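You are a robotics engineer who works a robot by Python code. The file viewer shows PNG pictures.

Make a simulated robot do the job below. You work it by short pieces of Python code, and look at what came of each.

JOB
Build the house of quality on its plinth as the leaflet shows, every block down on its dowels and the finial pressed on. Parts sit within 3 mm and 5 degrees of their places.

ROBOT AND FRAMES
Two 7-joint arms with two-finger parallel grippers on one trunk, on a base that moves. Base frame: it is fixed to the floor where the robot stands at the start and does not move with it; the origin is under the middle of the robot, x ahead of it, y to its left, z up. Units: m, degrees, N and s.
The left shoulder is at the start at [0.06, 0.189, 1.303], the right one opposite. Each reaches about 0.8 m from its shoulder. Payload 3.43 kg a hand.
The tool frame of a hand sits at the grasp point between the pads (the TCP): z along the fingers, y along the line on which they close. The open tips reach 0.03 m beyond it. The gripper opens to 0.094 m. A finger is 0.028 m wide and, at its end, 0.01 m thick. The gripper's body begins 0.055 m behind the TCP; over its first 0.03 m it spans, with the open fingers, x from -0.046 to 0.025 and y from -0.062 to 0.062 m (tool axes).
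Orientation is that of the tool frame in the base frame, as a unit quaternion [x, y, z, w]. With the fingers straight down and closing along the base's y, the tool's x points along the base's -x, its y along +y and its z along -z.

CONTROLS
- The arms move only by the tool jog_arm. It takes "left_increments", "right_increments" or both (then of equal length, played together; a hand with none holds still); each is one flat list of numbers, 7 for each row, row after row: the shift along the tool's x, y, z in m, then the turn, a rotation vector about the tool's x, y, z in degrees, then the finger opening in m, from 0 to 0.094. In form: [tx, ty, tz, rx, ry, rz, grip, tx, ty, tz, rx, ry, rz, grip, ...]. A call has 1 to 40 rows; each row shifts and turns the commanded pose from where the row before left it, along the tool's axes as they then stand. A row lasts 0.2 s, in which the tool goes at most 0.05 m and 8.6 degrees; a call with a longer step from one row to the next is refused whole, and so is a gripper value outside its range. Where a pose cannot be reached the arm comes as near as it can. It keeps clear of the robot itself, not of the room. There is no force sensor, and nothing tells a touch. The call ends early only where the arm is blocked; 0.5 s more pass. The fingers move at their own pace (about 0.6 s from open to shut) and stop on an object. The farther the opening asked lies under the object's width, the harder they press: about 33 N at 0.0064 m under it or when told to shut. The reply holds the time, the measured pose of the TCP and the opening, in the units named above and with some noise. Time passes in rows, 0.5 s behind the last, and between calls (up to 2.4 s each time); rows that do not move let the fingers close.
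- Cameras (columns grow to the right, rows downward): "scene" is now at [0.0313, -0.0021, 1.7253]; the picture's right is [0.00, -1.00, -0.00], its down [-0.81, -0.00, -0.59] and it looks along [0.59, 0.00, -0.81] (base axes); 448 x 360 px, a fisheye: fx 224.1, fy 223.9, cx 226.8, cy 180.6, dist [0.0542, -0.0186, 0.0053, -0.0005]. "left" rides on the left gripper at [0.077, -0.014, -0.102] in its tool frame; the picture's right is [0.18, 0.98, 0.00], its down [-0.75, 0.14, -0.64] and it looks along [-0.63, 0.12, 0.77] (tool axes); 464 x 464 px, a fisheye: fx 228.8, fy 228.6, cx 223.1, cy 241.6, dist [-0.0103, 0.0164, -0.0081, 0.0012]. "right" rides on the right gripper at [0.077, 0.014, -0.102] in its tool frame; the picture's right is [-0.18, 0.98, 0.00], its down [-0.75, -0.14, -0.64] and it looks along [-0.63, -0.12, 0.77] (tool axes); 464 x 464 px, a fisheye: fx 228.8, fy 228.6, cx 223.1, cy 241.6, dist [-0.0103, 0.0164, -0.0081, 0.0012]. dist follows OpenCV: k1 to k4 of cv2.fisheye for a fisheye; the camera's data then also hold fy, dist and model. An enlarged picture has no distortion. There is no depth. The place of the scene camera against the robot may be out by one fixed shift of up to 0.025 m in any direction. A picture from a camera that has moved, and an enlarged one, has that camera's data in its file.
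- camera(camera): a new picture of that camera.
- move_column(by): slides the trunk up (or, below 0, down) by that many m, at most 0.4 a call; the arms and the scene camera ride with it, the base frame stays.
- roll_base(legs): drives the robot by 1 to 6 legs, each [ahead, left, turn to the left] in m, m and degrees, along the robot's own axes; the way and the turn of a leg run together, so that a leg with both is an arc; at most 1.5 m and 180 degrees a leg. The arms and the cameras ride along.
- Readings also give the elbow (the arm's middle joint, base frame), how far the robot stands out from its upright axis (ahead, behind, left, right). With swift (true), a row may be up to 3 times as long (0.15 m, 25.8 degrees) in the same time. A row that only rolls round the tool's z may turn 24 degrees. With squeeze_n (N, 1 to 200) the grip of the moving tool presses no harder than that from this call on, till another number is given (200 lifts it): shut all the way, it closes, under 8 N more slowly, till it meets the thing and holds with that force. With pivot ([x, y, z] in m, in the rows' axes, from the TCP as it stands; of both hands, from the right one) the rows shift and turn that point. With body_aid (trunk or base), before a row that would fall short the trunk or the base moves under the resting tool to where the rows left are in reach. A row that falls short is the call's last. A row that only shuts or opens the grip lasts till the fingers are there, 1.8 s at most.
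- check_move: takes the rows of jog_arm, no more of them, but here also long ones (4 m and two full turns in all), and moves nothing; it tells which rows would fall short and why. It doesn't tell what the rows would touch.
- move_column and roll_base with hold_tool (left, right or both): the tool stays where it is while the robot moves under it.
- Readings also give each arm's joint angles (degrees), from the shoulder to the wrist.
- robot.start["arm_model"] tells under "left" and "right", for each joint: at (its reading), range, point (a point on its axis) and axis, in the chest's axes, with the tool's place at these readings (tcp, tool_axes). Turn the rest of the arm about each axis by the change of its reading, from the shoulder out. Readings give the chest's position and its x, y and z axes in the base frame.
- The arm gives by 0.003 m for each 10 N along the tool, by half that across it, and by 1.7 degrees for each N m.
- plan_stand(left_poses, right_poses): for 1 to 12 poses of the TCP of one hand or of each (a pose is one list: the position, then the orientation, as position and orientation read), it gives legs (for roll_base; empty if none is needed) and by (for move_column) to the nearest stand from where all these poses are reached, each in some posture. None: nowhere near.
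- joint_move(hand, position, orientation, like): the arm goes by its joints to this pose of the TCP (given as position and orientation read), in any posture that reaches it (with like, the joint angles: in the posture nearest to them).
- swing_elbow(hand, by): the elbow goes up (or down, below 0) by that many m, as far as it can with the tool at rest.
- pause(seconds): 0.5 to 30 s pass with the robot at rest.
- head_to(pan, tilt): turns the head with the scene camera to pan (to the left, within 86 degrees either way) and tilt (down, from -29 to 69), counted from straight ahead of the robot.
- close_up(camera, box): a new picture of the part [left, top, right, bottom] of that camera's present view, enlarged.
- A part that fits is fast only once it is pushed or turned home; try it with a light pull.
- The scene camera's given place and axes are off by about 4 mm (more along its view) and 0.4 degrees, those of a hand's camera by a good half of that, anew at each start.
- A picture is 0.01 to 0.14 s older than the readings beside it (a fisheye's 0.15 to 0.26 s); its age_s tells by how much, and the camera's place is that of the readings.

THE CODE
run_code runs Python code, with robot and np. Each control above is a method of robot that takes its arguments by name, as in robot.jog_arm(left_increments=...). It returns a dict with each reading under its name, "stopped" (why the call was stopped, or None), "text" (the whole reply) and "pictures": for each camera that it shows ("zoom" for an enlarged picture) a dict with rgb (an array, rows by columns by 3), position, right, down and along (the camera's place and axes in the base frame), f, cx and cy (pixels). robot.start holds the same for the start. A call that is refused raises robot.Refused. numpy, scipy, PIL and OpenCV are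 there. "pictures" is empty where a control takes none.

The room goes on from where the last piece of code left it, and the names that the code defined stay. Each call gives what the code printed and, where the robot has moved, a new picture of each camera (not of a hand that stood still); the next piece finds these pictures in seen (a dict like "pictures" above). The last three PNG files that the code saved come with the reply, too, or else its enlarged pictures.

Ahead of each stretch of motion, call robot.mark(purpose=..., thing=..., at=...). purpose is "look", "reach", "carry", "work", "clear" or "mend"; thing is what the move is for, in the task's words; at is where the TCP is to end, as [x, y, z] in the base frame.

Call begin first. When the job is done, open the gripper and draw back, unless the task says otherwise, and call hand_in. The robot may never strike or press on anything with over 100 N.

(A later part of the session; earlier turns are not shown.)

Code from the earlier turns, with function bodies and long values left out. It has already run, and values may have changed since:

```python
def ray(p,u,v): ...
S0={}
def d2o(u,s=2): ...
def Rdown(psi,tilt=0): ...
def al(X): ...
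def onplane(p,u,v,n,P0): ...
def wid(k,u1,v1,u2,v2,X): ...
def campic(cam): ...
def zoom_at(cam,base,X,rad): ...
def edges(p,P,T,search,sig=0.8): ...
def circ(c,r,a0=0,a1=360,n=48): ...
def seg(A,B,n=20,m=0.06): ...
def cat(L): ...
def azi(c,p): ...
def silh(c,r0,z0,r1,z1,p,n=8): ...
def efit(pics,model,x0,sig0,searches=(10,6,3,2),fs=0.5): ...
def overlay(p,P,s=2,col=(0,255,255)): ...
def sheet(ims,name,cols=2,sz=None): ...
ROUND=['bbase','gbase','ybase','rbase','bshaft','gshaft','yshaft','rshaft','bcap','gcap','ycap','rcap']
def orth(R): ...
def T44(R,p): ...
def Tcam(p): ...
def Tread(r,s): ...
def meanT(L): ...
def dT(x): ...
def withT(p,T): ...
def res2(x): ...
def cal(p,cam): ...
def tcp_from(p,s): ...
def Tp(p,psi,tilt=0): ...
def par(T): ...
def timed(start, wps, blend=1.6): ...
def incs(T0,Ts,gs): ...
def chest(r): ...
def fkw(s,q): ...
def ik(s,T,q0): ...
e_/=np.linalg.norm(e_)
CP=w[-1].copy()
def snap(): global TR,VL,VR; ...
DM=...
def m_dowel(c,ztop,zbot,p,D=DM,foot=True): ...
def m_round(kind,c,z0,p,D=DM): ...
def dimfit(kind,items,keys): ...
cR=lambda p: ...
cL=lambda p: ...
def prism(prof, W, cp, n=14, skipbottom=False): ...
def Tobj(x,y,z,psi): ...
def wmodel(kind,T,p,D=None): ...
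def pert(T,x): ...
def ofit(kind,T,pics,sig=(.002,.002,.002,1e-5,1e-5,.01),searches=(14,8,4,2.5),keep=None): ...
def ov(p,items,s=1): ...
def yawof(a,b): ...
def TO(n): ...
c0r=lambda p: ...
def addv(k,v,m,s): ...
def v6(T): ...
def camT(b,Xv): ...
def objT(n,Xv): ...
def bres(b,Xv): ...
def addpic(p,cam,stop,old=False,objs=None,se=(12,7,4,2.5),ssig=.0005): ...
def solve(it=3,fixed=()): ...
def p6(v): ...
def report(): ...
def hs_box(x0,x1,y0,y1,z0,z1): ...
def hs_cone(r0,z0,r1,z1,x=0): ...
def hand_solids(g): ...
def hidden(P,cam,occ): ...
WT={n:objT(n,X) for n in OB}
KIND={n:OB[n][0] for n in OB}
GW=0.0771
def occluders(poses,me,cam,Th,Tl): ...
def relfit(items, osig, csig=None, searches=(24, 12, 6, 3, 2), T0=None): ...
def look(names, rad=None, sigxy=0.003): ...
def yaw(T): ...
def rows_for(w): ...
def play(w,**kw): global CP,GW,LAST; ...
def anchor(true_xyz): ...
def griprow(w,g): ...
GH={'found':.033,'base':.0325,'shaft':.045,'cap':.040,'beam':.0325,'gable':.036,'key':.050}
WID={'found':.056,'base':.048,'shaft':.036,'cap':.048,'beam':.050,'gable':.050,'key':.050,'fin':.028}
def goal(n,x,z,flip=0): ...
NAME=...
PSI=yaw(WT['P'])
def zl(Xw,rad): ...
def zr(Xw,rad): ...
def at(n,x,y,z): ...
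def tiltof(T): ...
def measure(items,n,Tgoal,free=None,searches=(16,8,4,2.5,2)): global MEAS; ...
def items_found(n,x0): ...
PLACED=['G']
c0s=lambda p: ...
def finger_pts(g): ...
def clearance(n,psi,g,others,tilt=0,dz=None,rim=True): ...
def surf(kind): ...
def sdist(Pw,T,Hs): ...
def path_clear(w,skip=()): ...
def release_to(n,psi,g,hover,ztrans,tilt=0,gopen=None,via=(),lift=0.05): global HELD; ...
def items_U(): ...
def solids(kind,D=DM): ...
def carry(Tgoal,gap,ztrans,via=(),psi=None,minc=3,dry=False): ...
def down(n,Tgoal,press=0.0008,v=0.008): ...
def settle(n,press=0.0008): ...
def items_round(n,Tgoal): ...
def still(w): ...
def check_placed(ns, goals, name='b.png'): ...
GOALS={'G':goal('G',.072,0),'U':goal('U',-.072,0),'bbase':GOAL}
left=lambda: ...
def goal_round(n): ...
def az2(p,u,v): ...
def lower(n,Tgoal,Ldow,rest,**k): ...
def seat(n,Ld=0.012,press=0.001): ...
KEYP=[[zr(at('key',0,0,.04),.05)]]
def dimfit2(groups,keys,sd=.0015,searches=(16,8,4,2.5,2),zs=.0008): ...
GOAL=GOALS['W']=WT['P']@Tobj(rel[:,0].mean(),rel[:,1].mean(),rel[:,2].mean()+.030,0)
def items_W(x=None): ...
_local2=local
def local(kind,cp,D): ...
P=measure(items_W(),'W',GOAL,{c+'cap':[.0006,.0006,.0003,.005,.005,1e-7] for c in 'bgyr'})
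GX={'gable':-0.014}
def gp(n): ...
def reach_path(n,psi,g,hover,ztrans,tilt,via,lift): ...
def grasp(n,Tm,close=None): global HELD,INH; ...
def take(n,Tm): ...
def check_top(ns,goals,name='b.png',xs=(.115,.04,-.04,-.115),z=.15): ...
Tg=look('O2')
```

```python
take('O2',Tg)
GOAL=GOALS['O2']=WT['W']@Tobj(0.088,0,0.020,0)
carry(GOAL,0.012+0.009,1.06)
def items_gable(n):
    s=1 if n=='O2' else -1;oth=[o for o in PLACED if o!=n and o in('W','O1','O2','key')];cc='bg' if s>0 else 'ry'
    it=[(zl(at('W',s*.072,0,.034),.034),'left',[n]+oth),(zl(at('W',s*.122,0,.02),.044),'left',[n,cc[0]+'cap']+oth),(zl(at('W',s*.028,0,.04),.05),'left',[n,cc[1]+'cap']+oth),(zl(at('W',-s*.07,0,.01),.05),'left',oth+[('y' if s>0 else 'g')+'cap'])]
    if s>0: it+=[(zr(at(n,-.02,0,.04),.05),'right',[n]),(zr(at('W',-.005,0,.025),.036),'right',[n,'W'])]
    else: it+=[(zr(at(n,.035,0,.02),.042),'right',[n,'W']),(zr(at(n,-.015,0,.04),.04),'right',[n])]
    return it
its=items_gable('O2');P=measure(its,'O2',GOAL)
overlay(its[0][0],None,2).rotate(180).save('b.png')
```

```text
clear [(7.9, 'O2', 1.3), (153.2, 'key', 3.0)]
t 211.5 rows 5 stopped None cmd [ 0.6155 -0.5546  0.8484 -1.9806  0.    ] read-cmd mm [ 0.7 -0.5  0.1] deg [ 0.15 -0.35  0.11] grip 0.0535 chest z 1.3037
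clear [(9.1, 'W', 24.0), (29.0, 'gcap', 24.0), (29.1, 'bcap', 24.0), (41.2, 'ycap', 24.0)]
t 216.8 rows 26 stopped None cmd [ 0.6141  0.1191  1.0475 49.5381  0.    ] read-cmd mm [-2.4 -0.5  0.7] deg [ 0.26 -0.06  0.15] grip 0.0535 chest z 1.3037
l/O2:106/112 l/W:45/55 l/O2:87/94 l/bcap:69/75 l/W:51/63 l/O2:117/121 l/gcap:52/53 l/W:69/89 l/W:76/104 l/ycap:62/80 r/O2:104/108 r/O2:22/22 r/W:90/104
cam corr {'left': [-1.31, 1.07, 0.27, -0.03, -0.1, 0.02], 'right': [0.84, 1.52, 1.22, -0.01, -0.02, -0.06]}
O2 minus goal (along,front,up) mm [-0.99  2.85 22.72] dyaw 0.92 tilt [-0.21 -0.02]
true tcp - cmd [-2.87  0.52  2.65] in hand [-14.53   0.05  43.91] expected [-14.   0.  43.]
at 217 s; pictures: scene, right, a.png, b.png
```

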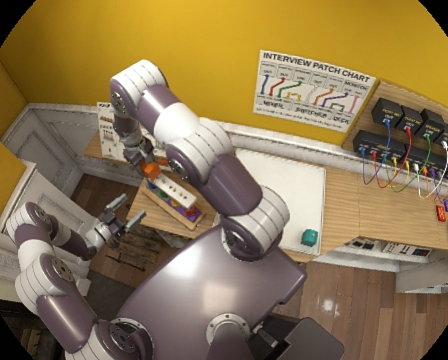

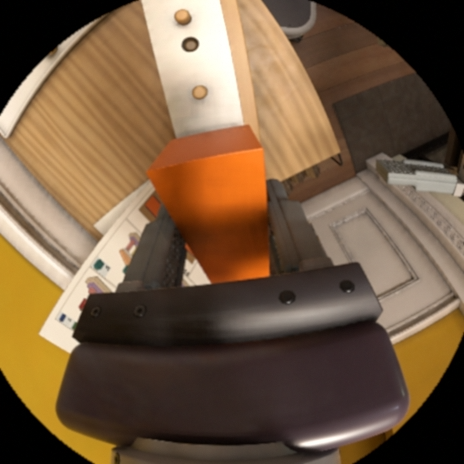

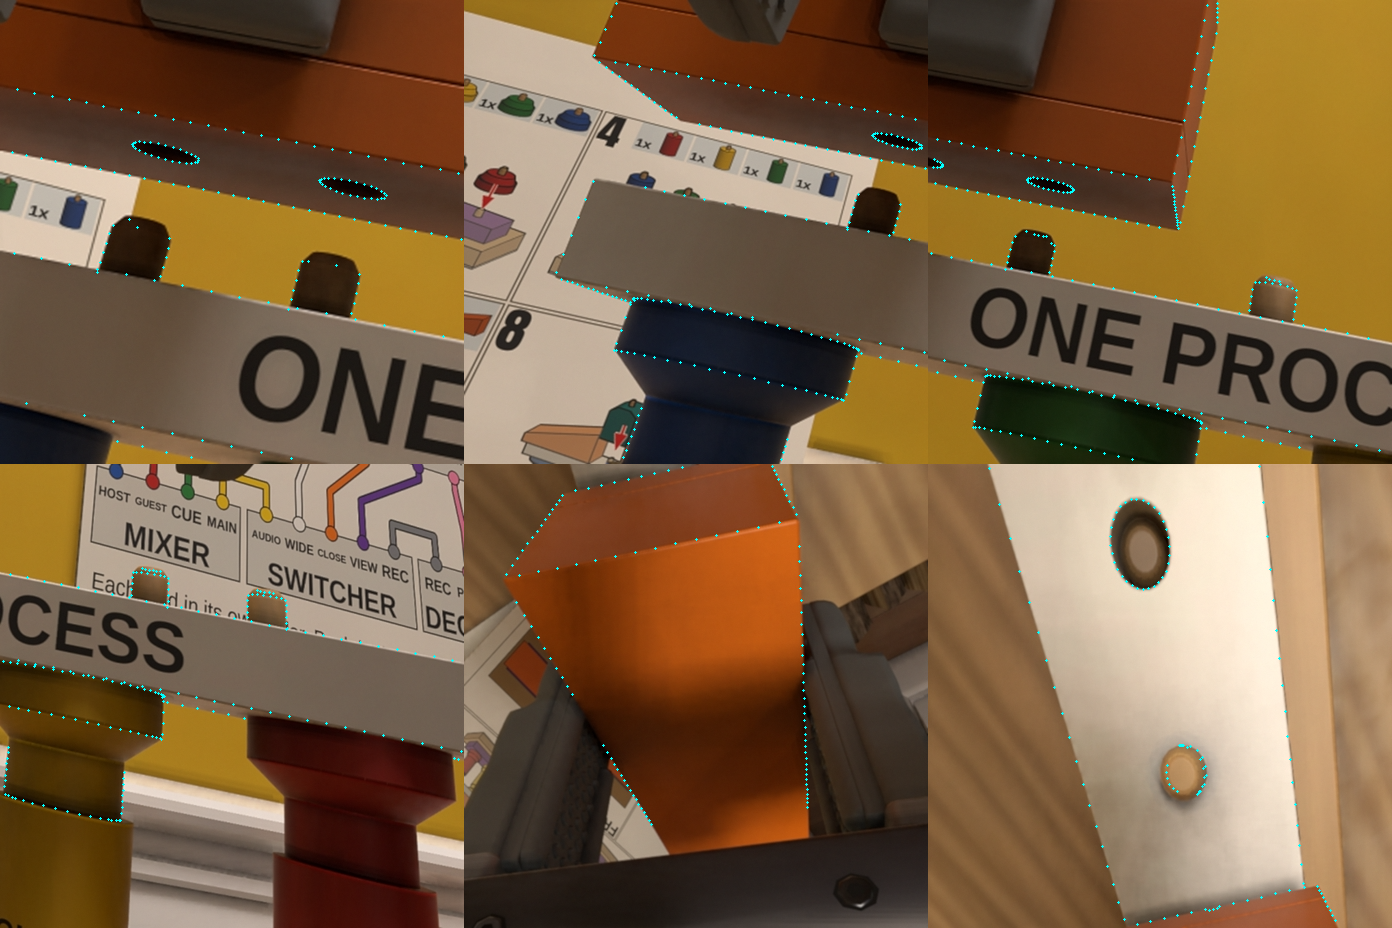

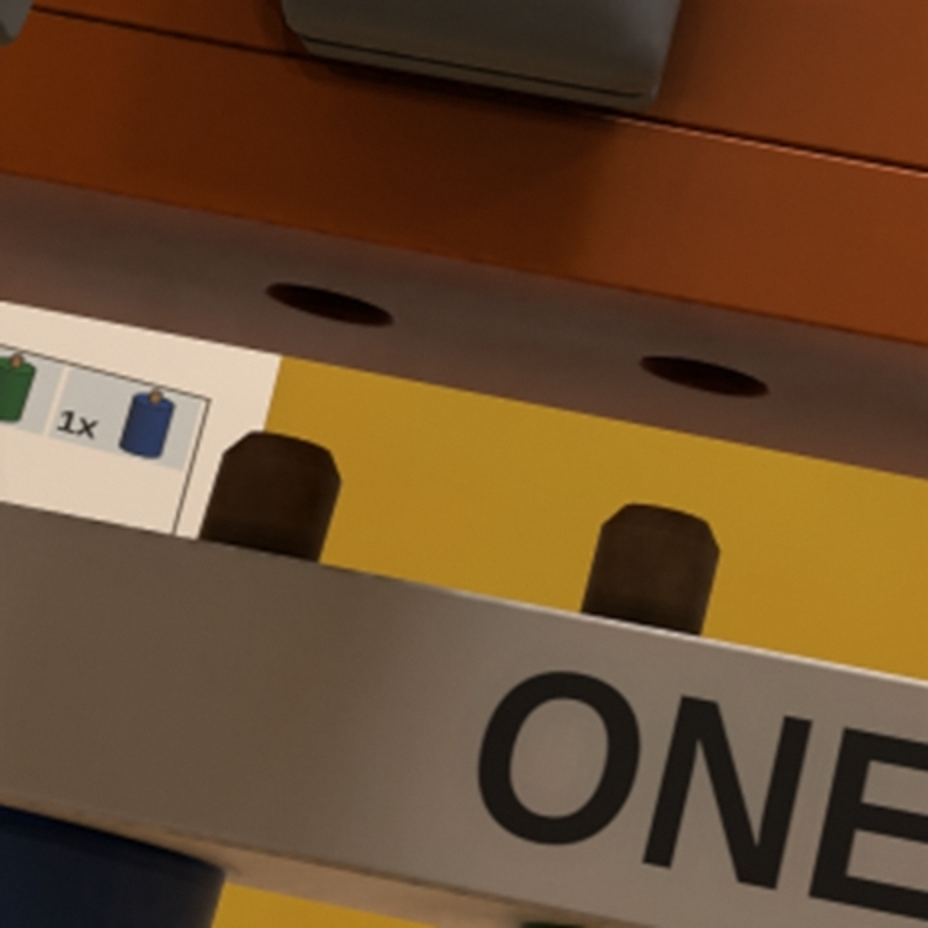

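```python
lower('O2',GOAL,0.012,-0.0010,v=0.004)
P=measure(items_gable('O2'),'O2',GOAL,{'W':[.0005,.0005,.0002,.003,.001,.002]})
```

```text
t 218.7 rows 9 stopped None cmd [ 0.6135  0.1189  1.0265 48.6183  0.    ] read-cmd mm [ 2.9 -1.5  0.3] deg [ 0.16 -0.1   0.05] grip 0.0535 chest z 1.3054
l/O2:34/35 l/W:27/27 l/O2:52/57 l/bcap:67/74 l/W:48/53 l/O2:65/66 l/gcap:51/54 l/W:54/72 l/W:78/106 l/ycap:68/79 r/O2:98/99 r/O2:29/29 r/W:87/96
cam corr {'left': [-1.56, 1.11, 0.56, -0.03, -0.06, 0.01], 'right': [1.63, 1.79, -0.3, 0.0, 0.01, -0.02]}
W moved [ 0.02 -0.13 -0.17] dyaw 0.01 tilt [ 0.   -0.02]
O2 minus goal (along,front,up) mm [ 0.22 -0.07 -0.45] dyaw -0.17 tilt [-0.08 -0.13]
true tcp - cmd [0.56 0.06 0.67] in hand [-14.61   0.15  43.97] expected [-14.   0.  43.]
at 219 s; pictures: scene, right, a.png
```

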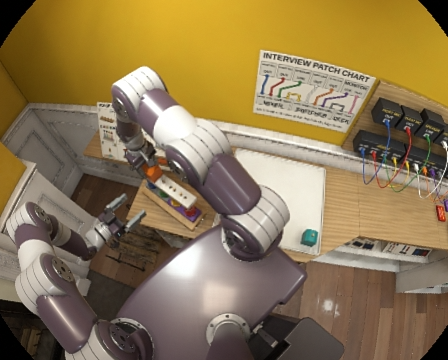

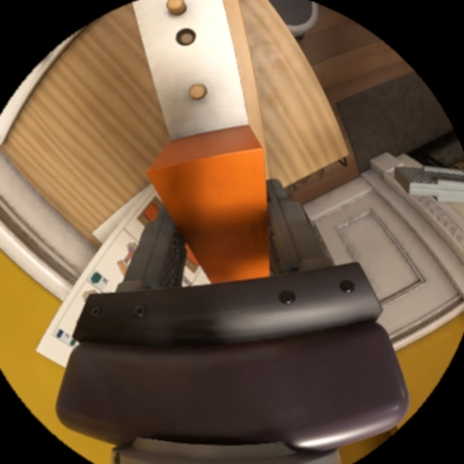

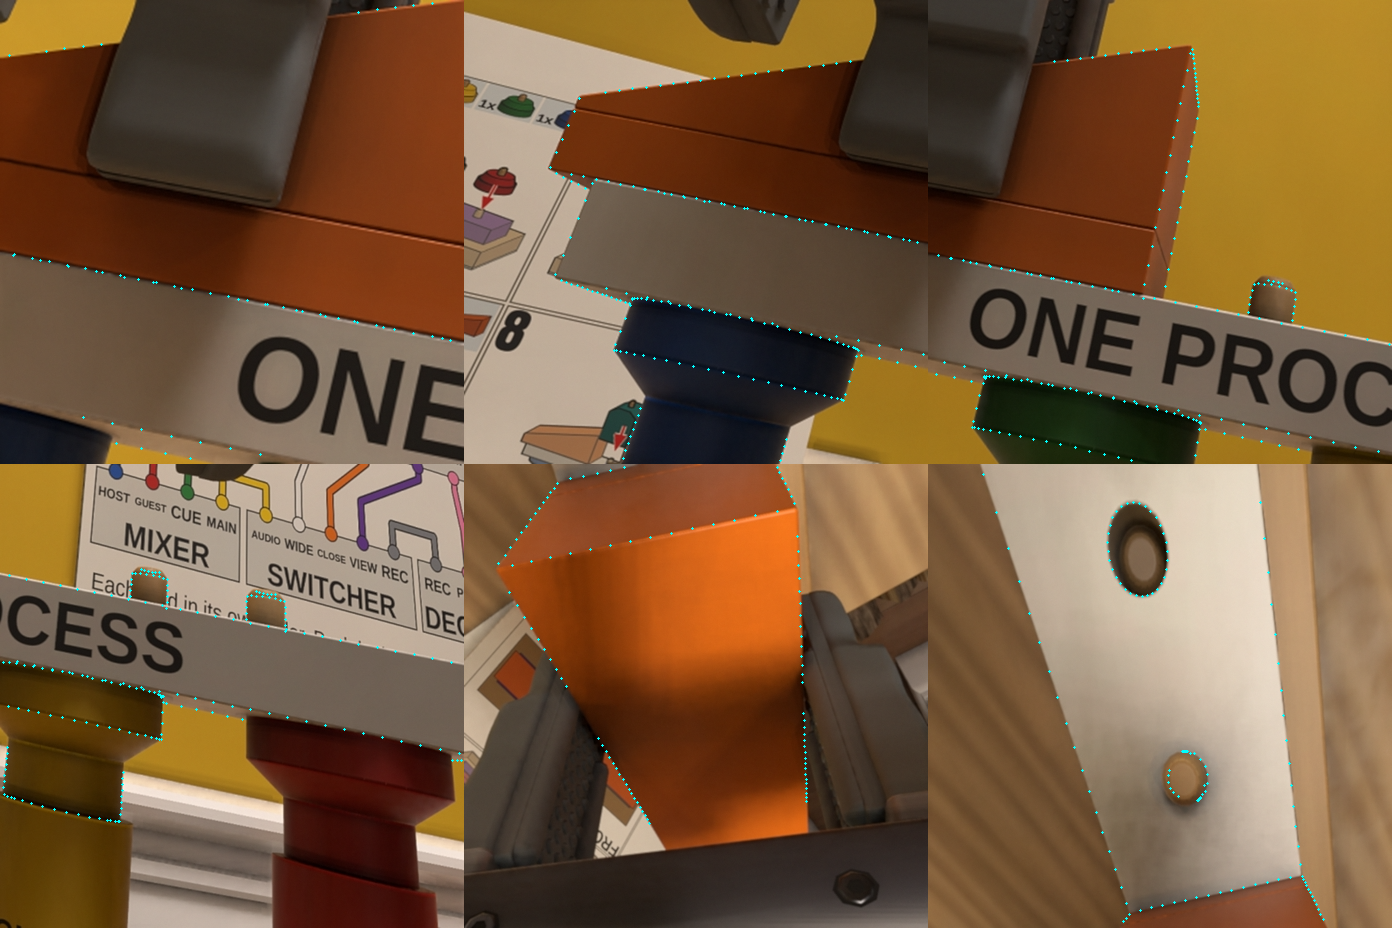

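```python
settle('O2',0.0008);WID['gable']=0.053;WID['key']=0.053
print(clearance('O1',yaw(WT['O1'])-180,.066,left()))
release_to('O1',yaw(WT['O1'])-180,0.066,0.05,1.05,lift=0.066,gopen=0.072)
check_top(['O2','W'],[goal('',.088,.154),goal('',0,.134)])
Tg=look('O1')
```

```text
(3.4, 'rim')
clear [(10.7, 'O2', 2.3), (13.1, 'W', 0.0), (17.7, 'O1', 32.0), (33.0, 'gcap', 0.0)]
t 219.6 rows 1 stopped None cmd [ 0.6141  0.1189  1.0263 48.6183  0.    ] read-cmd mm [ 1.1 -1.7 -1.1] deg [ 0.16 -0.06  0.15] grip 0.0717 chest z 1.3052
t 227.4 rows 34 stopped None cmd [   0.4341   -0.2109    0.8984 -113.9257    0.    ] read-cmd mm [ 1.7 -3.4 -2.8] deg [ 0.51  0.13 -0.22] grip 0.0668 chest z 1.304
placed O2 [ 0.73 -0.61 -0.05] tilt [-0.1  -0.15] dyaw -0.14
placed W [0.42 0.36 0.18] tilt [ 0.04 -0.28] dyaw 0.07
l/bshaft:29/33 l/bcap:86/94 l/W:57/62 l/O2:64/64 l/gshaft:28/32 l/gcap:91/97 l/W:74/79 l/O2:51/51 l/yshaft:30/34 l/ycap:78/97 l/W:97/121 l/rshaft:36/39 l/rcap:89/97 l/W:64/80
O1 r/O1:111/111 shift [ 1.56 -1.62 -0.43] yaw 66.16
at 227 s; pictures: scene, right, b.png, a.png
```

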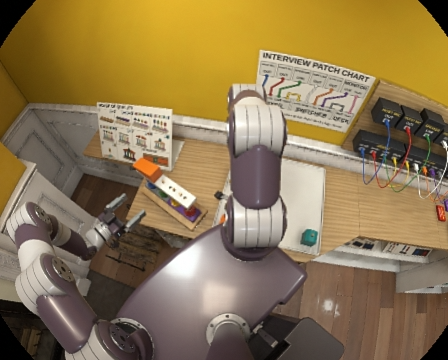

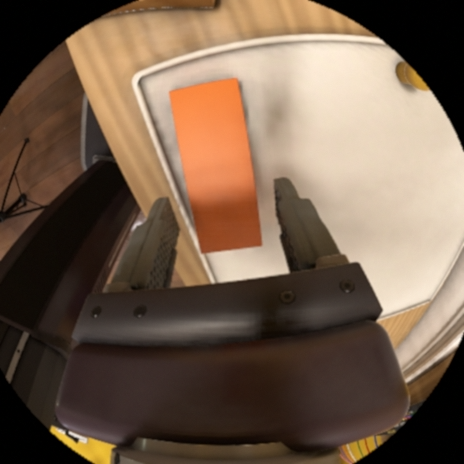

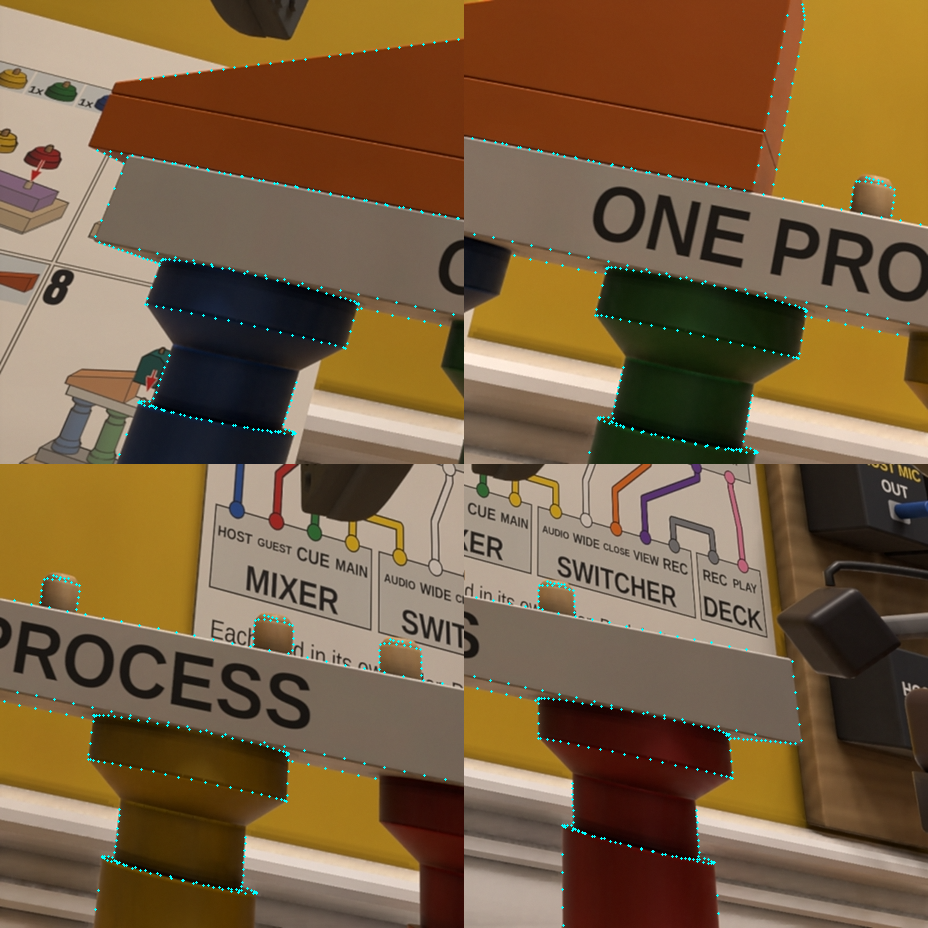

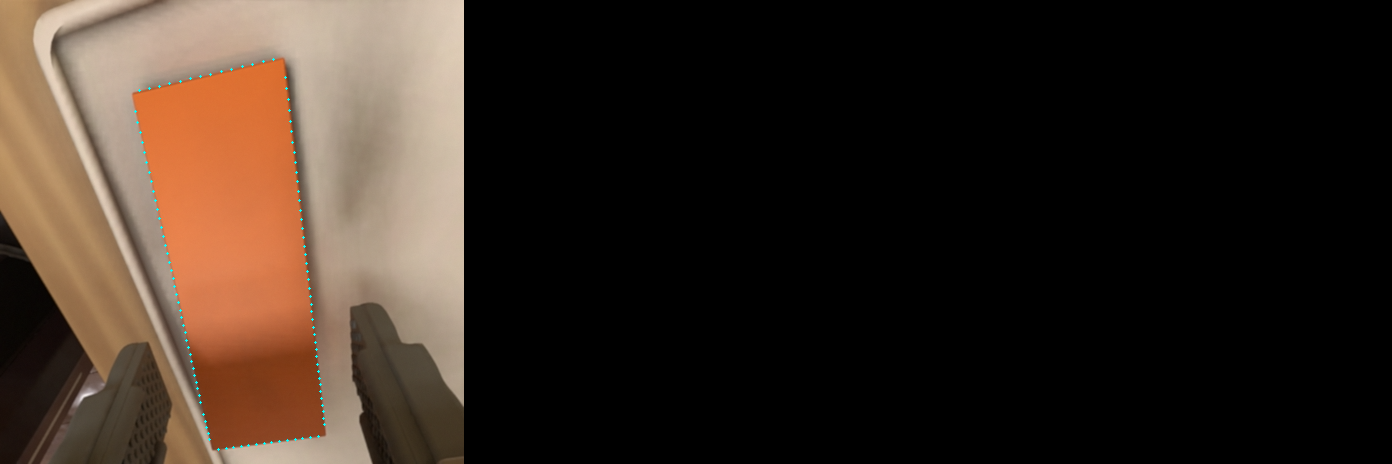

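```python
zq=zr(at('O1',0,0,.03),.075)
def az3(p,u,v): o,d=ray(p,u,v);aa=np.array([np.cos(np.radians(-19.8)),np.sin(np.radians(-19.8)),0]);return np.array([o@aa,o[2]]),np.array([d@aa,d[2]])
zq0=cR(zoom_at('right',VR,at('O1',0,0,.03),.075))
o1,d1=az3(zq0,122,243);o2,d2=az3(c0s(S0['sC']),d2o(300),d2o(612));t=np.linalg.solve(np.c_[d1,-d2],o2-o1);print('rim (rough)',o1+t[0]*d1)
take('O1',Tg)
GOAL=GOALS['O1']=WT['W']@Tobj(-0.088,0,0.020,180)
def carry_wps(Tgoal,gap,wfun,minc=4):
    e=Tgoal[:3,3]+[0,0,gap]-Rdown(PSI,CP[4]).as_matrix()@INH[:3,3];E=np.r_[e,PSI,CP[4],CP[5]]
    w=still(timed(CP,wfun(CP.copy(),E),2.0));assert path_clear(w)>minc
    ck=robot.check_move(right_increments=rows_for(w))['text'];assert ck.startswith('every row'),ck
    robot.mark(purpose='carry',thing=NAME[HELD],at=[float(x) for x in e]);play(w);snap();WT[HELD]=TR@INH
def wf(S,E):
    def W(fxy,z,fpsi): x=S.copy();x[:2]+=fxy*(E[:2]-S[:2]);x[2]=z;x[3]+=fpsi*(E[3]-S[3]);return x
    return [(W(0,S[2]+.03,0),.018),(W(.03,.97,.3),.04),(W(.25,1.06,.6),.04),(W(.9,1.066,1.0),.04),(W(1,1.062,1),.03),(E,.016)]
carry_wps(GOAL,0.012+0.008,wf)
its=items_gable('O1');P=measure(its,'O1',GOAL)
```

```text
rim (rough) [0.4336 0.8049]
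clear [(7.4, 'O1', 1.3), (43.7, 'rcap', 0.0), (57.8, 'W', 3.0), (80.3, 'U', 4.0)]
t 229.0 rows 5 stopped None cmd [   0.434    -0.2109    0.8484 -114.4117    0.    ] read-cmd mm [ 1.5 -0.1  0.2] deg [ 0.49  0.16 -0.38] grip 0.0534 chest z 1.304
clear [(8.1, 'W', 27.0), (28.0, 'ycap', 27.0), (28.1, 'rcap', 27.0), (40.2, 'gcap', 27.0)]
t 234.9 rows 29 stopped None cmd [ 0.5183  0.0064  1.0465 49.5381  0.    ] read-cmd mm [ 1.2 -0.6 -0.3] deg [ 0.52 -0.21  0.1 ] grip 0.0534 chest z 1.3008
l/O1:106/112 l/W:42/65 l/O1:97/106 l/rcap:92/97 l/W:48/68 l/O1:115/128 l/ycap:46/52 l/W:76/100 l/O2:24/24 l/W:45/57 l/O2:67/67 l/gcap:76/83 r/O1:81/83 r/O1:25/29
cam corr {'left': [-1.26, 1.1, 0.22, -0.07, -0.08, 0.02], 'right': [1.2, 2.01, -0.91, 0.01, -0.01, -0.01]}
O1 minus goal (along,front,up) mm [ 2.35  2.03 21.13] dyaw 0.75 tilt [0.04 0.12]
true tcp - cmd [-0.4   3.05  0.81] in hand [13.64 -0.19 42.71] expected [14.  0. 43.]
at 235 s; pictures: scene, right, a.png
```

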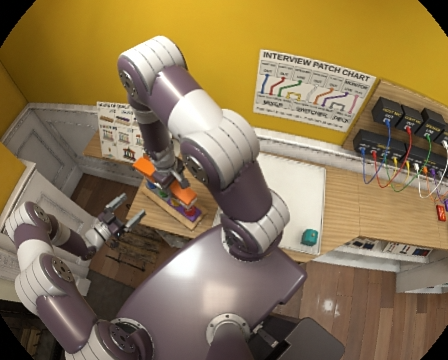

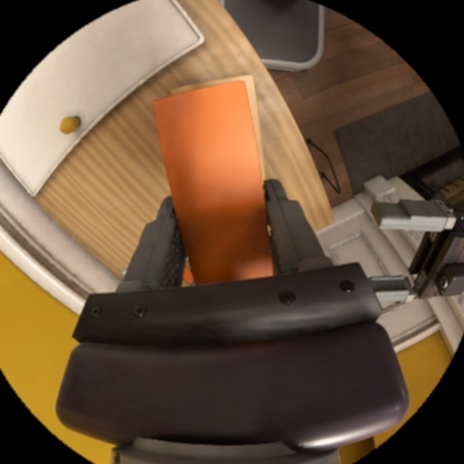

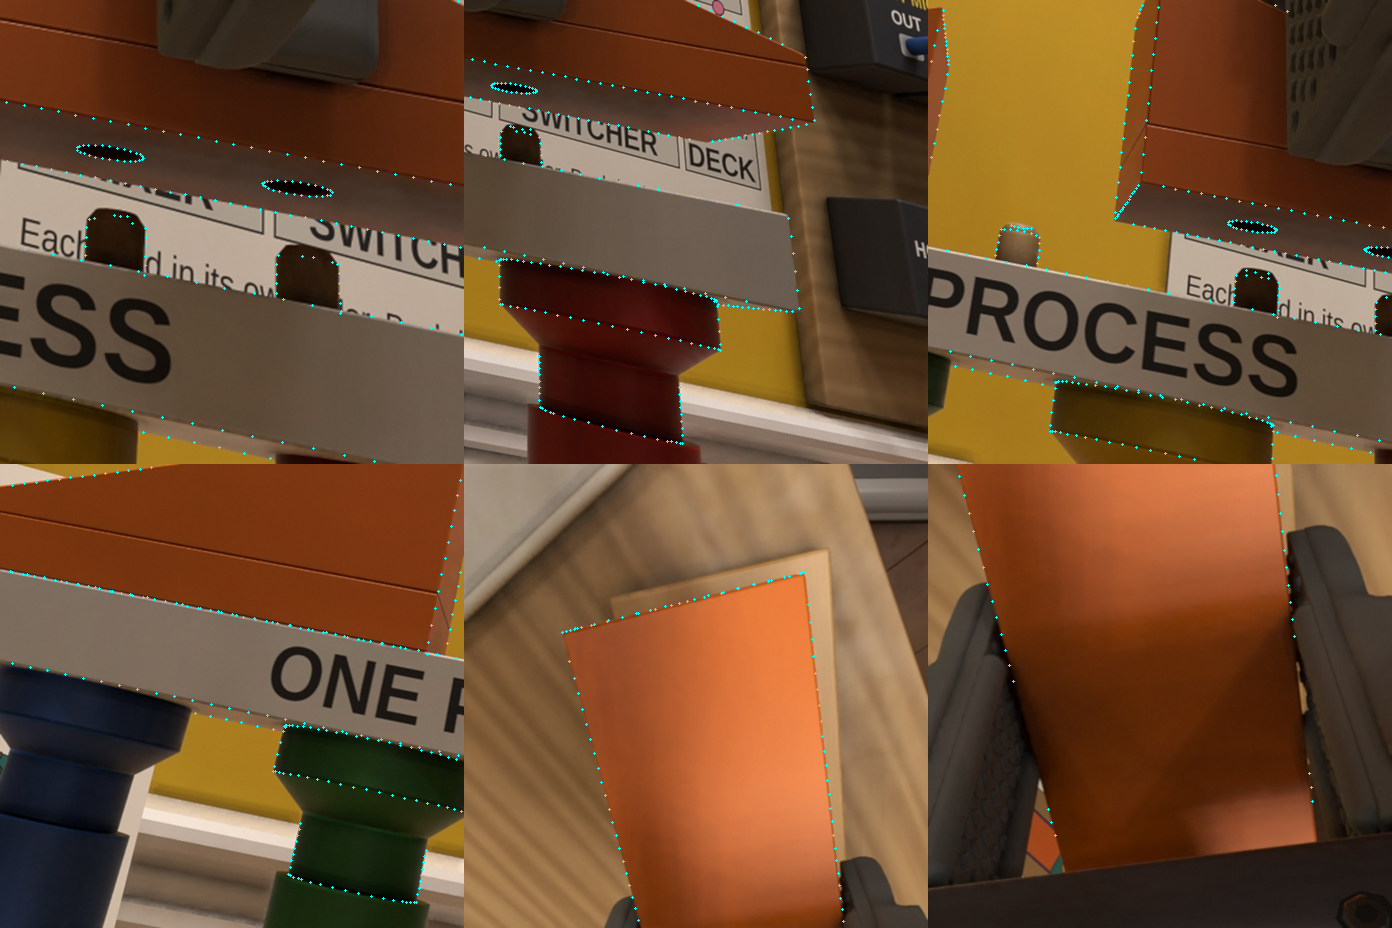

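```python
G2=GOAL.copy();G2[:3,3]-=0.0002*e_
lower('O1',G2,0.012,-0.0010,v=0.004)
P=measure(items_gable('O1'),'O1',GOAL,{'W':[.0005,.0005,.0002,.003,.001,.002]})
```

```text
t 236.8 rows 9 stopped None cmd [ 0.5179  0.0064  1.0252 48.7894  0.    ] read-cmd mm [ 1.1 -0.4  0.7] deg [ 0.75 -0.21  0.1 ] grip 0.0534 chest z 1.3008
l/O1:28/28 l/W:27/33 l/O1:51/55 l/rcap:92/98 l/W:46/52 l/O1:65/67 l/ycap:48/53 l/W:62/76 l/O2:24/24 l/W:42/57 l/O2:67/67 l/gcap:75/83 r/O1:82/85 r/O1:28/32
cam corr {'left': [-1.2, 0.93, 0.41, -0.04, -0.06, 0.03], 'right': [0.97, 1.29, -0.08, 0.01, -0.01, -0.04]}
W moved [ 0.01  0.03 -0.07] dyaw -0.03 tilt [-0.04 -0.08]
O1 minus goal (along,front,up) mm [ 0.17  1.08 -0.58] dyaw 0.17 tilt [ 0.11 -0.38]
true tcp - cmd [-0.49  0.44  0.48] in hand [13.61 -0.01 42.76] expected [14.  0. 43.]
at 237 s; pictures: scene, right, a.png
```

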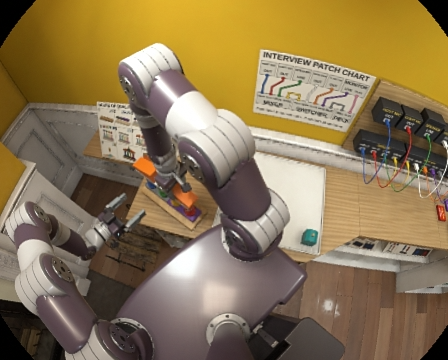

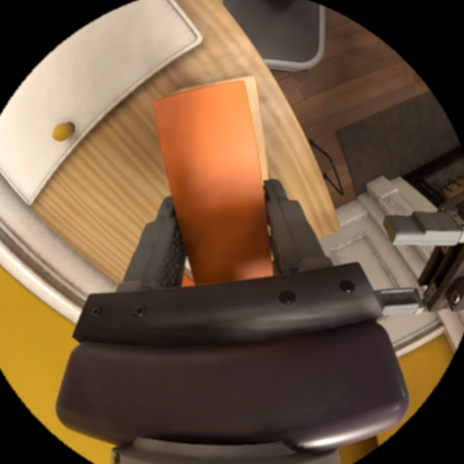

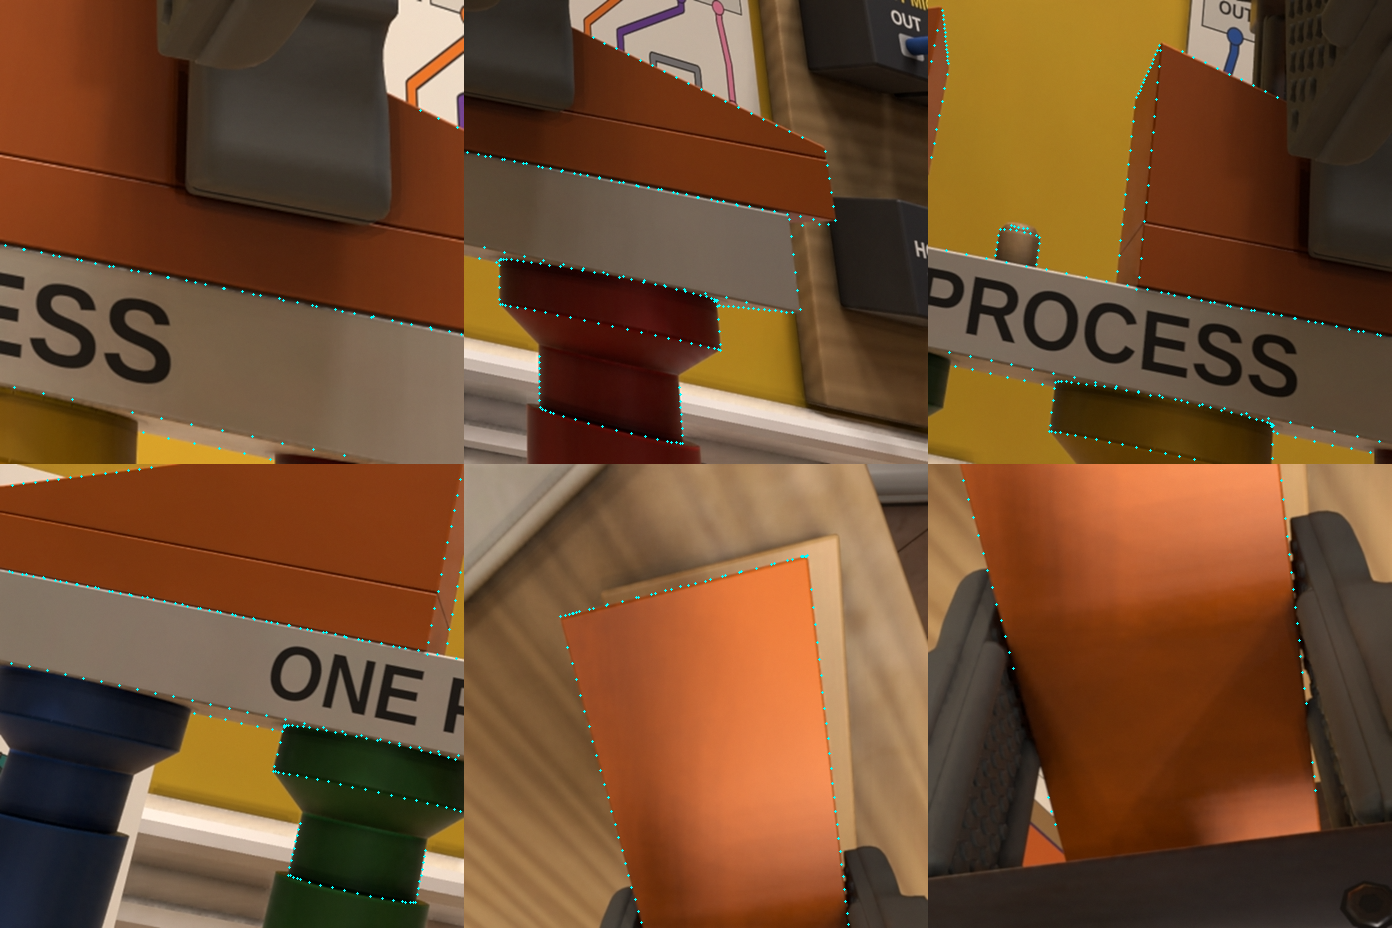

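```python
settle('O1',0.0008);GH['key']=0.055
WT['key']=Tobj(*WT['key'][:3,3],yaw(WT['key'])+0.45)
release_to('key',yaw(WT['key']),0.070,0.06,1.05,lift=0.066,gopen=0.072)
check_top(['O1','O2','W'],[goal('',-.088,.154,180),goal('',.088,.154),goal('',0,.134)],xs=(.115,.03,-.03,-.115),z=.165)
Tg=look('key')
```

```text
clear [(10.2, 'O1', 2.3), (11.7, 'W', 0.0), (19.3, 'key', 22.0), (31.6, 'ycap', 0.0)]
t 237.4 rows 1 stopped None cmd [ 0.5174  0.0069  1.0249 48.7894  0.    ] read-cmd mm [ 2.  -2.1  0.1] deg [ 0.75 -0.21  0.1 ] grip 0.0716 chest z 1.3008
t 242.3 rows 24 stopped None cmd [ 0.3427 -0.4925  0.9204 66.2768  0.    ] read-cmd mm [ 4.6 -3.1  0.6] deg [0.56 0.06 0.1 ] grip 0.0708 chest z 1.3008
placed O1 [ 0.42 -0.2  -0.13] tilt [ 0.07 -0.1 ] dyaw 0.02
placed O2 [ 0.77 -0.84 -0.01] tilt [-0.11 -0.16] dyaw -0.21
placed W [0.4  0.41 0.13] tilt [ 0.   -0.28] dyaw 0.07
l/bcap:64/69 l/W:60/64 l/O2:67/67 l/gcap:65/66 l/W:71/75 l/O2:77/77 l/ycap:62/68 l/W:75/78 l/O1:67/69 l/rshaft:18/21 l/rcap:86/90 l/W:54/59 l/O1:57/61
key r/key:191/211 shift [-0.3  -1.09  0.25] yaw 66.44
at 242 s; pictures: scene, right, b.png, a.png
```

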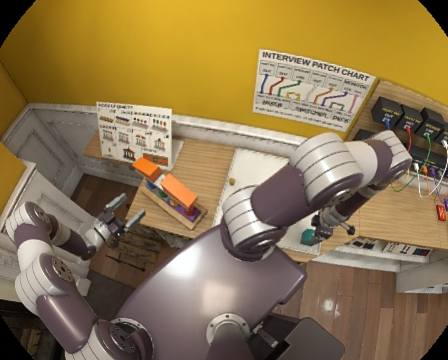

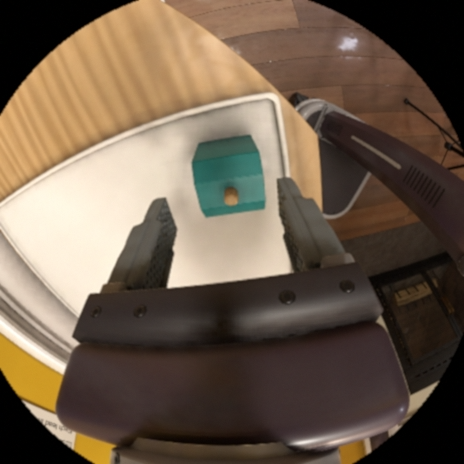

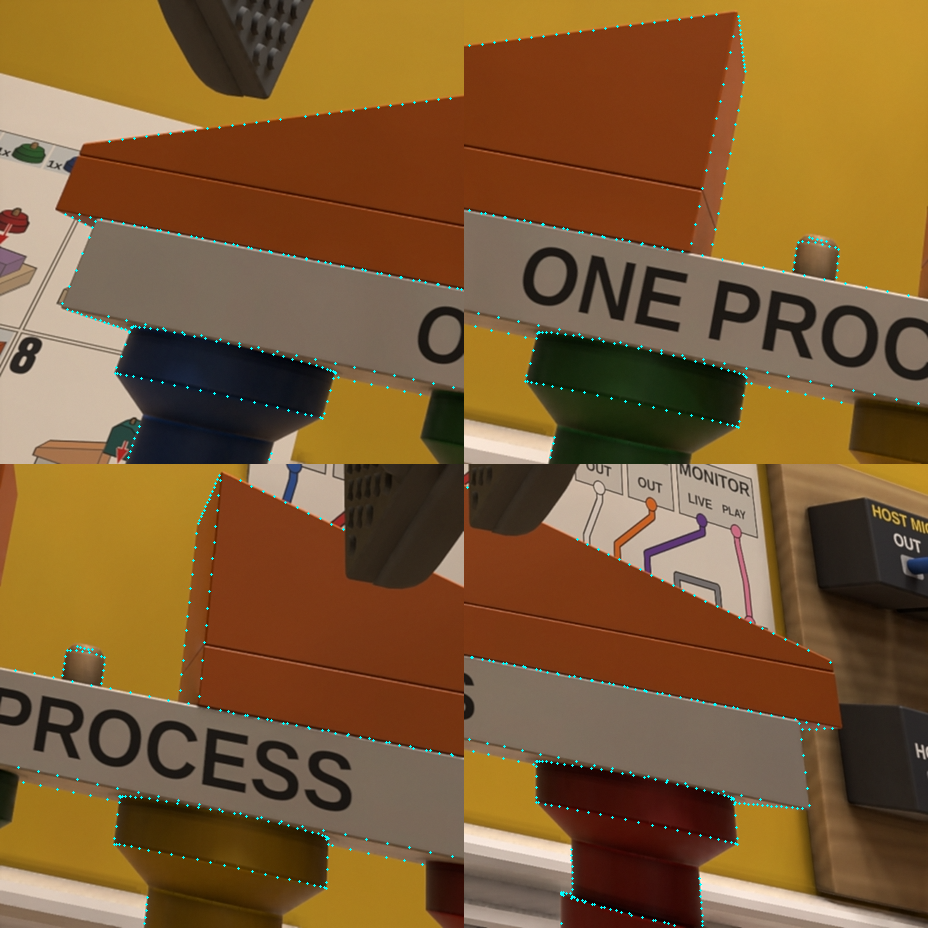

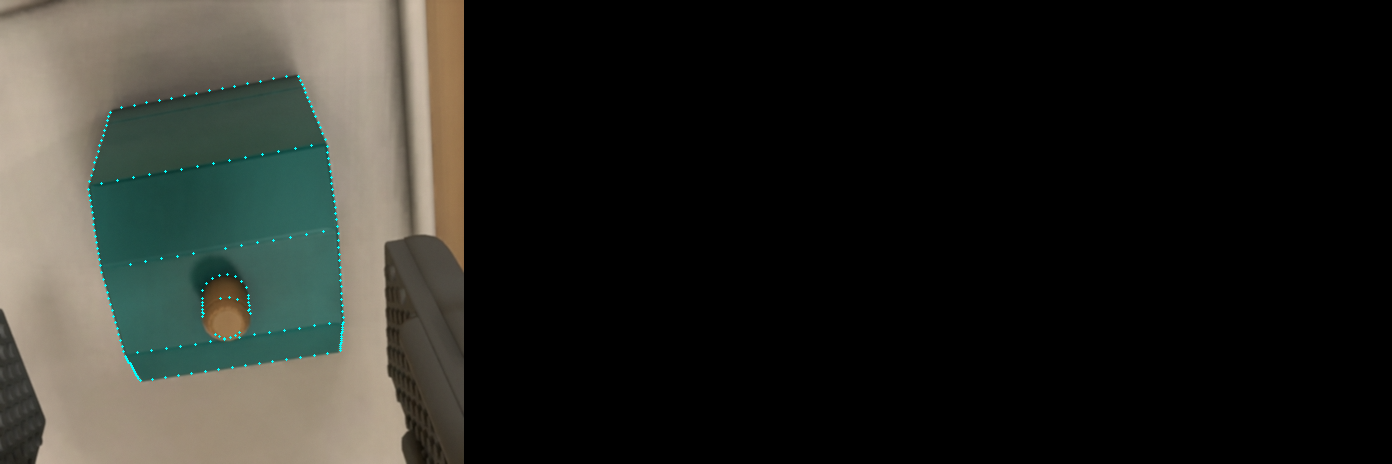

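```python
KEYP.append([zr(at('key',0,0,.06),.035),zr(at('key',0,0,.04),.052)])
print(par(TR)[3]-CP[3]);CP[3]+=0.5
take('key',Tg)
Gk=WT['W']@Tobj(0,0,0.020,0);GOALS['key']=Gk
mid=(at('O1',-DM['gL']/2,0,.055)+at('O2',-DM['gL']/2,0,.055))/2
print('gap',(at('O2',-DM['gL']/2,0,.055)-at('O1',-DM['gL']/2,0,.055))@e_*1000,'middle vs dowel',(mid-Gk[:3,3])@e_*1000)
def wf(S,E):
    def W(fxy,z,fpsi): x=S.copy();x[:2]+=fxy*(E[:2]-S[:2]);x[2]=z;x[3]+=fpsi*(E[3]-S[3]);return x
    v=W(.45,1.10,.6);v[:2]+=[.045,-.015]
    return [(W(0,S[2]+.025,0),.018),(W(.03,.96,.1),.04),(v,.042),(W(.7,1.125,.9)+[.025,-.01,0,0,0,0],.042),(W(1,1.122,1),.035),(E,.014)]
carry_wps(Gk,0.0555+0.009,wf)
def items_key():
    k=WT['key'][2,3]-Gk[2,3]
    it=[(zl(at('W',s*.022,0,.02+(.055+k)/2+(0 if k>.03 else .015)),.032),'left',['key','O1','O2']) for s in(1,-1)]+[(zl(at('W',0,0,.025),.05),'left',['key','W','O1','O2','gcap','ycap']),(zl(at('W',.10,0,.02),.05),'left',['W','O2','bcap'])]
    return it+[(zr(at('key',0,0,.05),.04),'right',['key','O1']),(zr(at('W',-.075,0,.06),.055),'right',['key','O1'])]
P=measure(items_key(),'key',Gk)
```

```text
0.7664799325922615
clear [(7.4, 'key', 1.3)]
t 244.2 rows 6 stopped None cmd [ 0.3427 -0.4925  0.8604 66.1711  0.    ] read-cmd mm [ 0.3 -1.5 -0.2] deg [0.   0.09 0.35] grip 0.0538 chest z 1.3008
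gap 52.849440263102565 middle vs dowel 0.1940857632368516
clear [(7.1, 'O1', 23.0), (8.0, 'O2', 23.0), (52.6, 'W', 23.0), (72.4, 'ycap', 23.0)]
t 249.4 rows 25 stopped None cmd [ 0.5662  0.0627  1.103  49.5381  0.    ] read-cmd mm [ 1.6 -0.8 -1.3] deg [ 0.11 -0.06  0.15] grip 0.0538 chest z 1.3045
l/key:68/71 l/O2:39/40 l/key:66/70 l/O1:38/38 l/key:14/14 l/W:52/69 l/O1:54/56 l/O2:38/38 l/gcap:58/60 l/ycap:44/50 l/W:56/68 l/O2:75/75 l/bcap:83/96 r/key:119/154 r/key:5/5 r/O1:88/95
cam corr {'left': [-1.32, 1.44, 0.49, -0.02, -0.05, -0.03], 'right': [0.73, -0.03, 1.01, -0.02, -0.06, -0.05]}
key minus goal (along,front,up) mm [ 0.13 -1.68 65.82] dyaw 0.04 tilt [0.07 0.23]
true tcp - cmd [ 0.81 -1.    1.17] in hand [-0.36 -0.64 54.85] expected [ 0.  0. 55.]
at 249 s; pictures: scene, right, a.png
```

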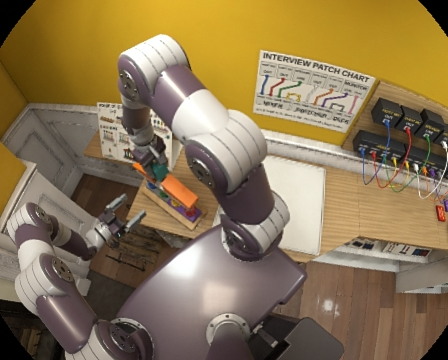

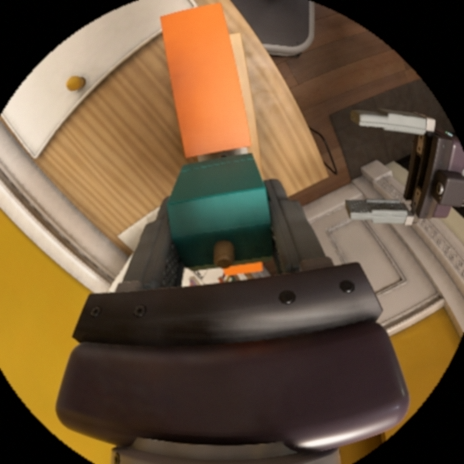

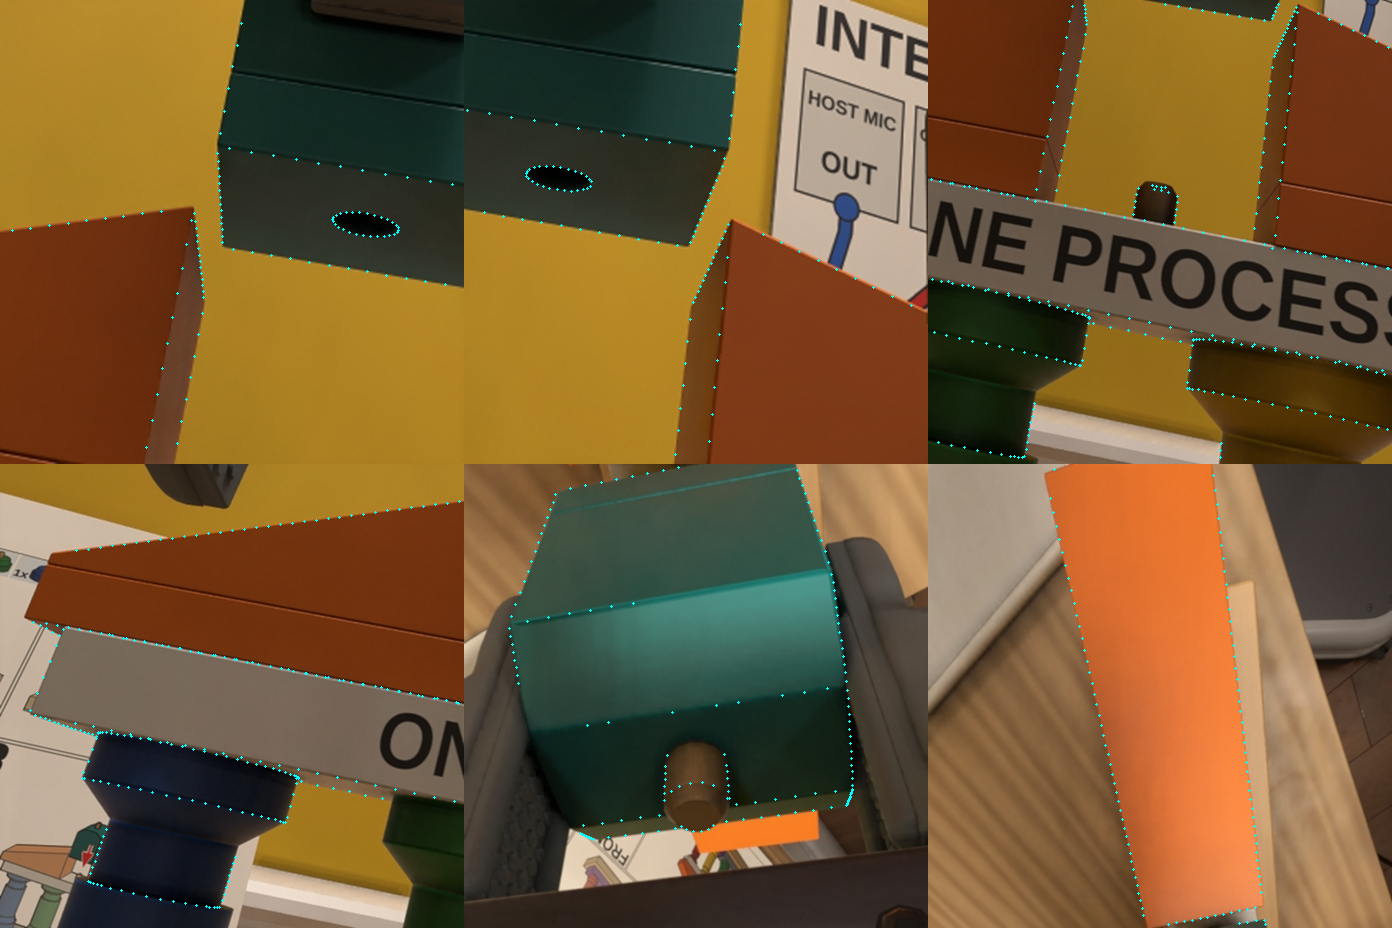

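```python
lower('key',Gk,0.0555,0.052,fixyaw=False,v=0.004)
P=measure(items_key(),'key',Gk)
```

```text
t 250.9 rows 7 stopped None cmd [ 0.5658  0.0626  1.0903 49.5381  0.    ] read-cmd mm [ 0.8  1.4 -0.5] deg [ 0.11 -0.06  0.15] grip 0.0538 chest z 1.3045
l/key:70/74 l/O2:43/43 l/key:66/72 l/O1:39/40 l/key:65/67 l/W:53/69 l/O1:51/56 l/O2:38/38 l/gcap:60/61 l/ycap:46/51 l/W:54/68 l/O2:74/74 l/bcap:85/96 r/key:107/150 r/O1:0/3 r/key:7/8 r/O1:96/98
cam corr {'left': [-1.18, 1.58, 0.36, -0.03, -0.06, -0.04], 'right': [1.18, -0.23, -0.18, -0.01, -0.06, -0.06]}
key minus goal (along,front,up) mm [ 0.5   0.71 52.13] dyaw -0.02 tilt [0.05 0.23]
true tcp - cmd [-0.33  0.99 -0.02] in hand [-0.26 -0.68 54.7 ] expected [ 0.  0. 55.]
at 251 s; pictures: scene, right, a.png
```

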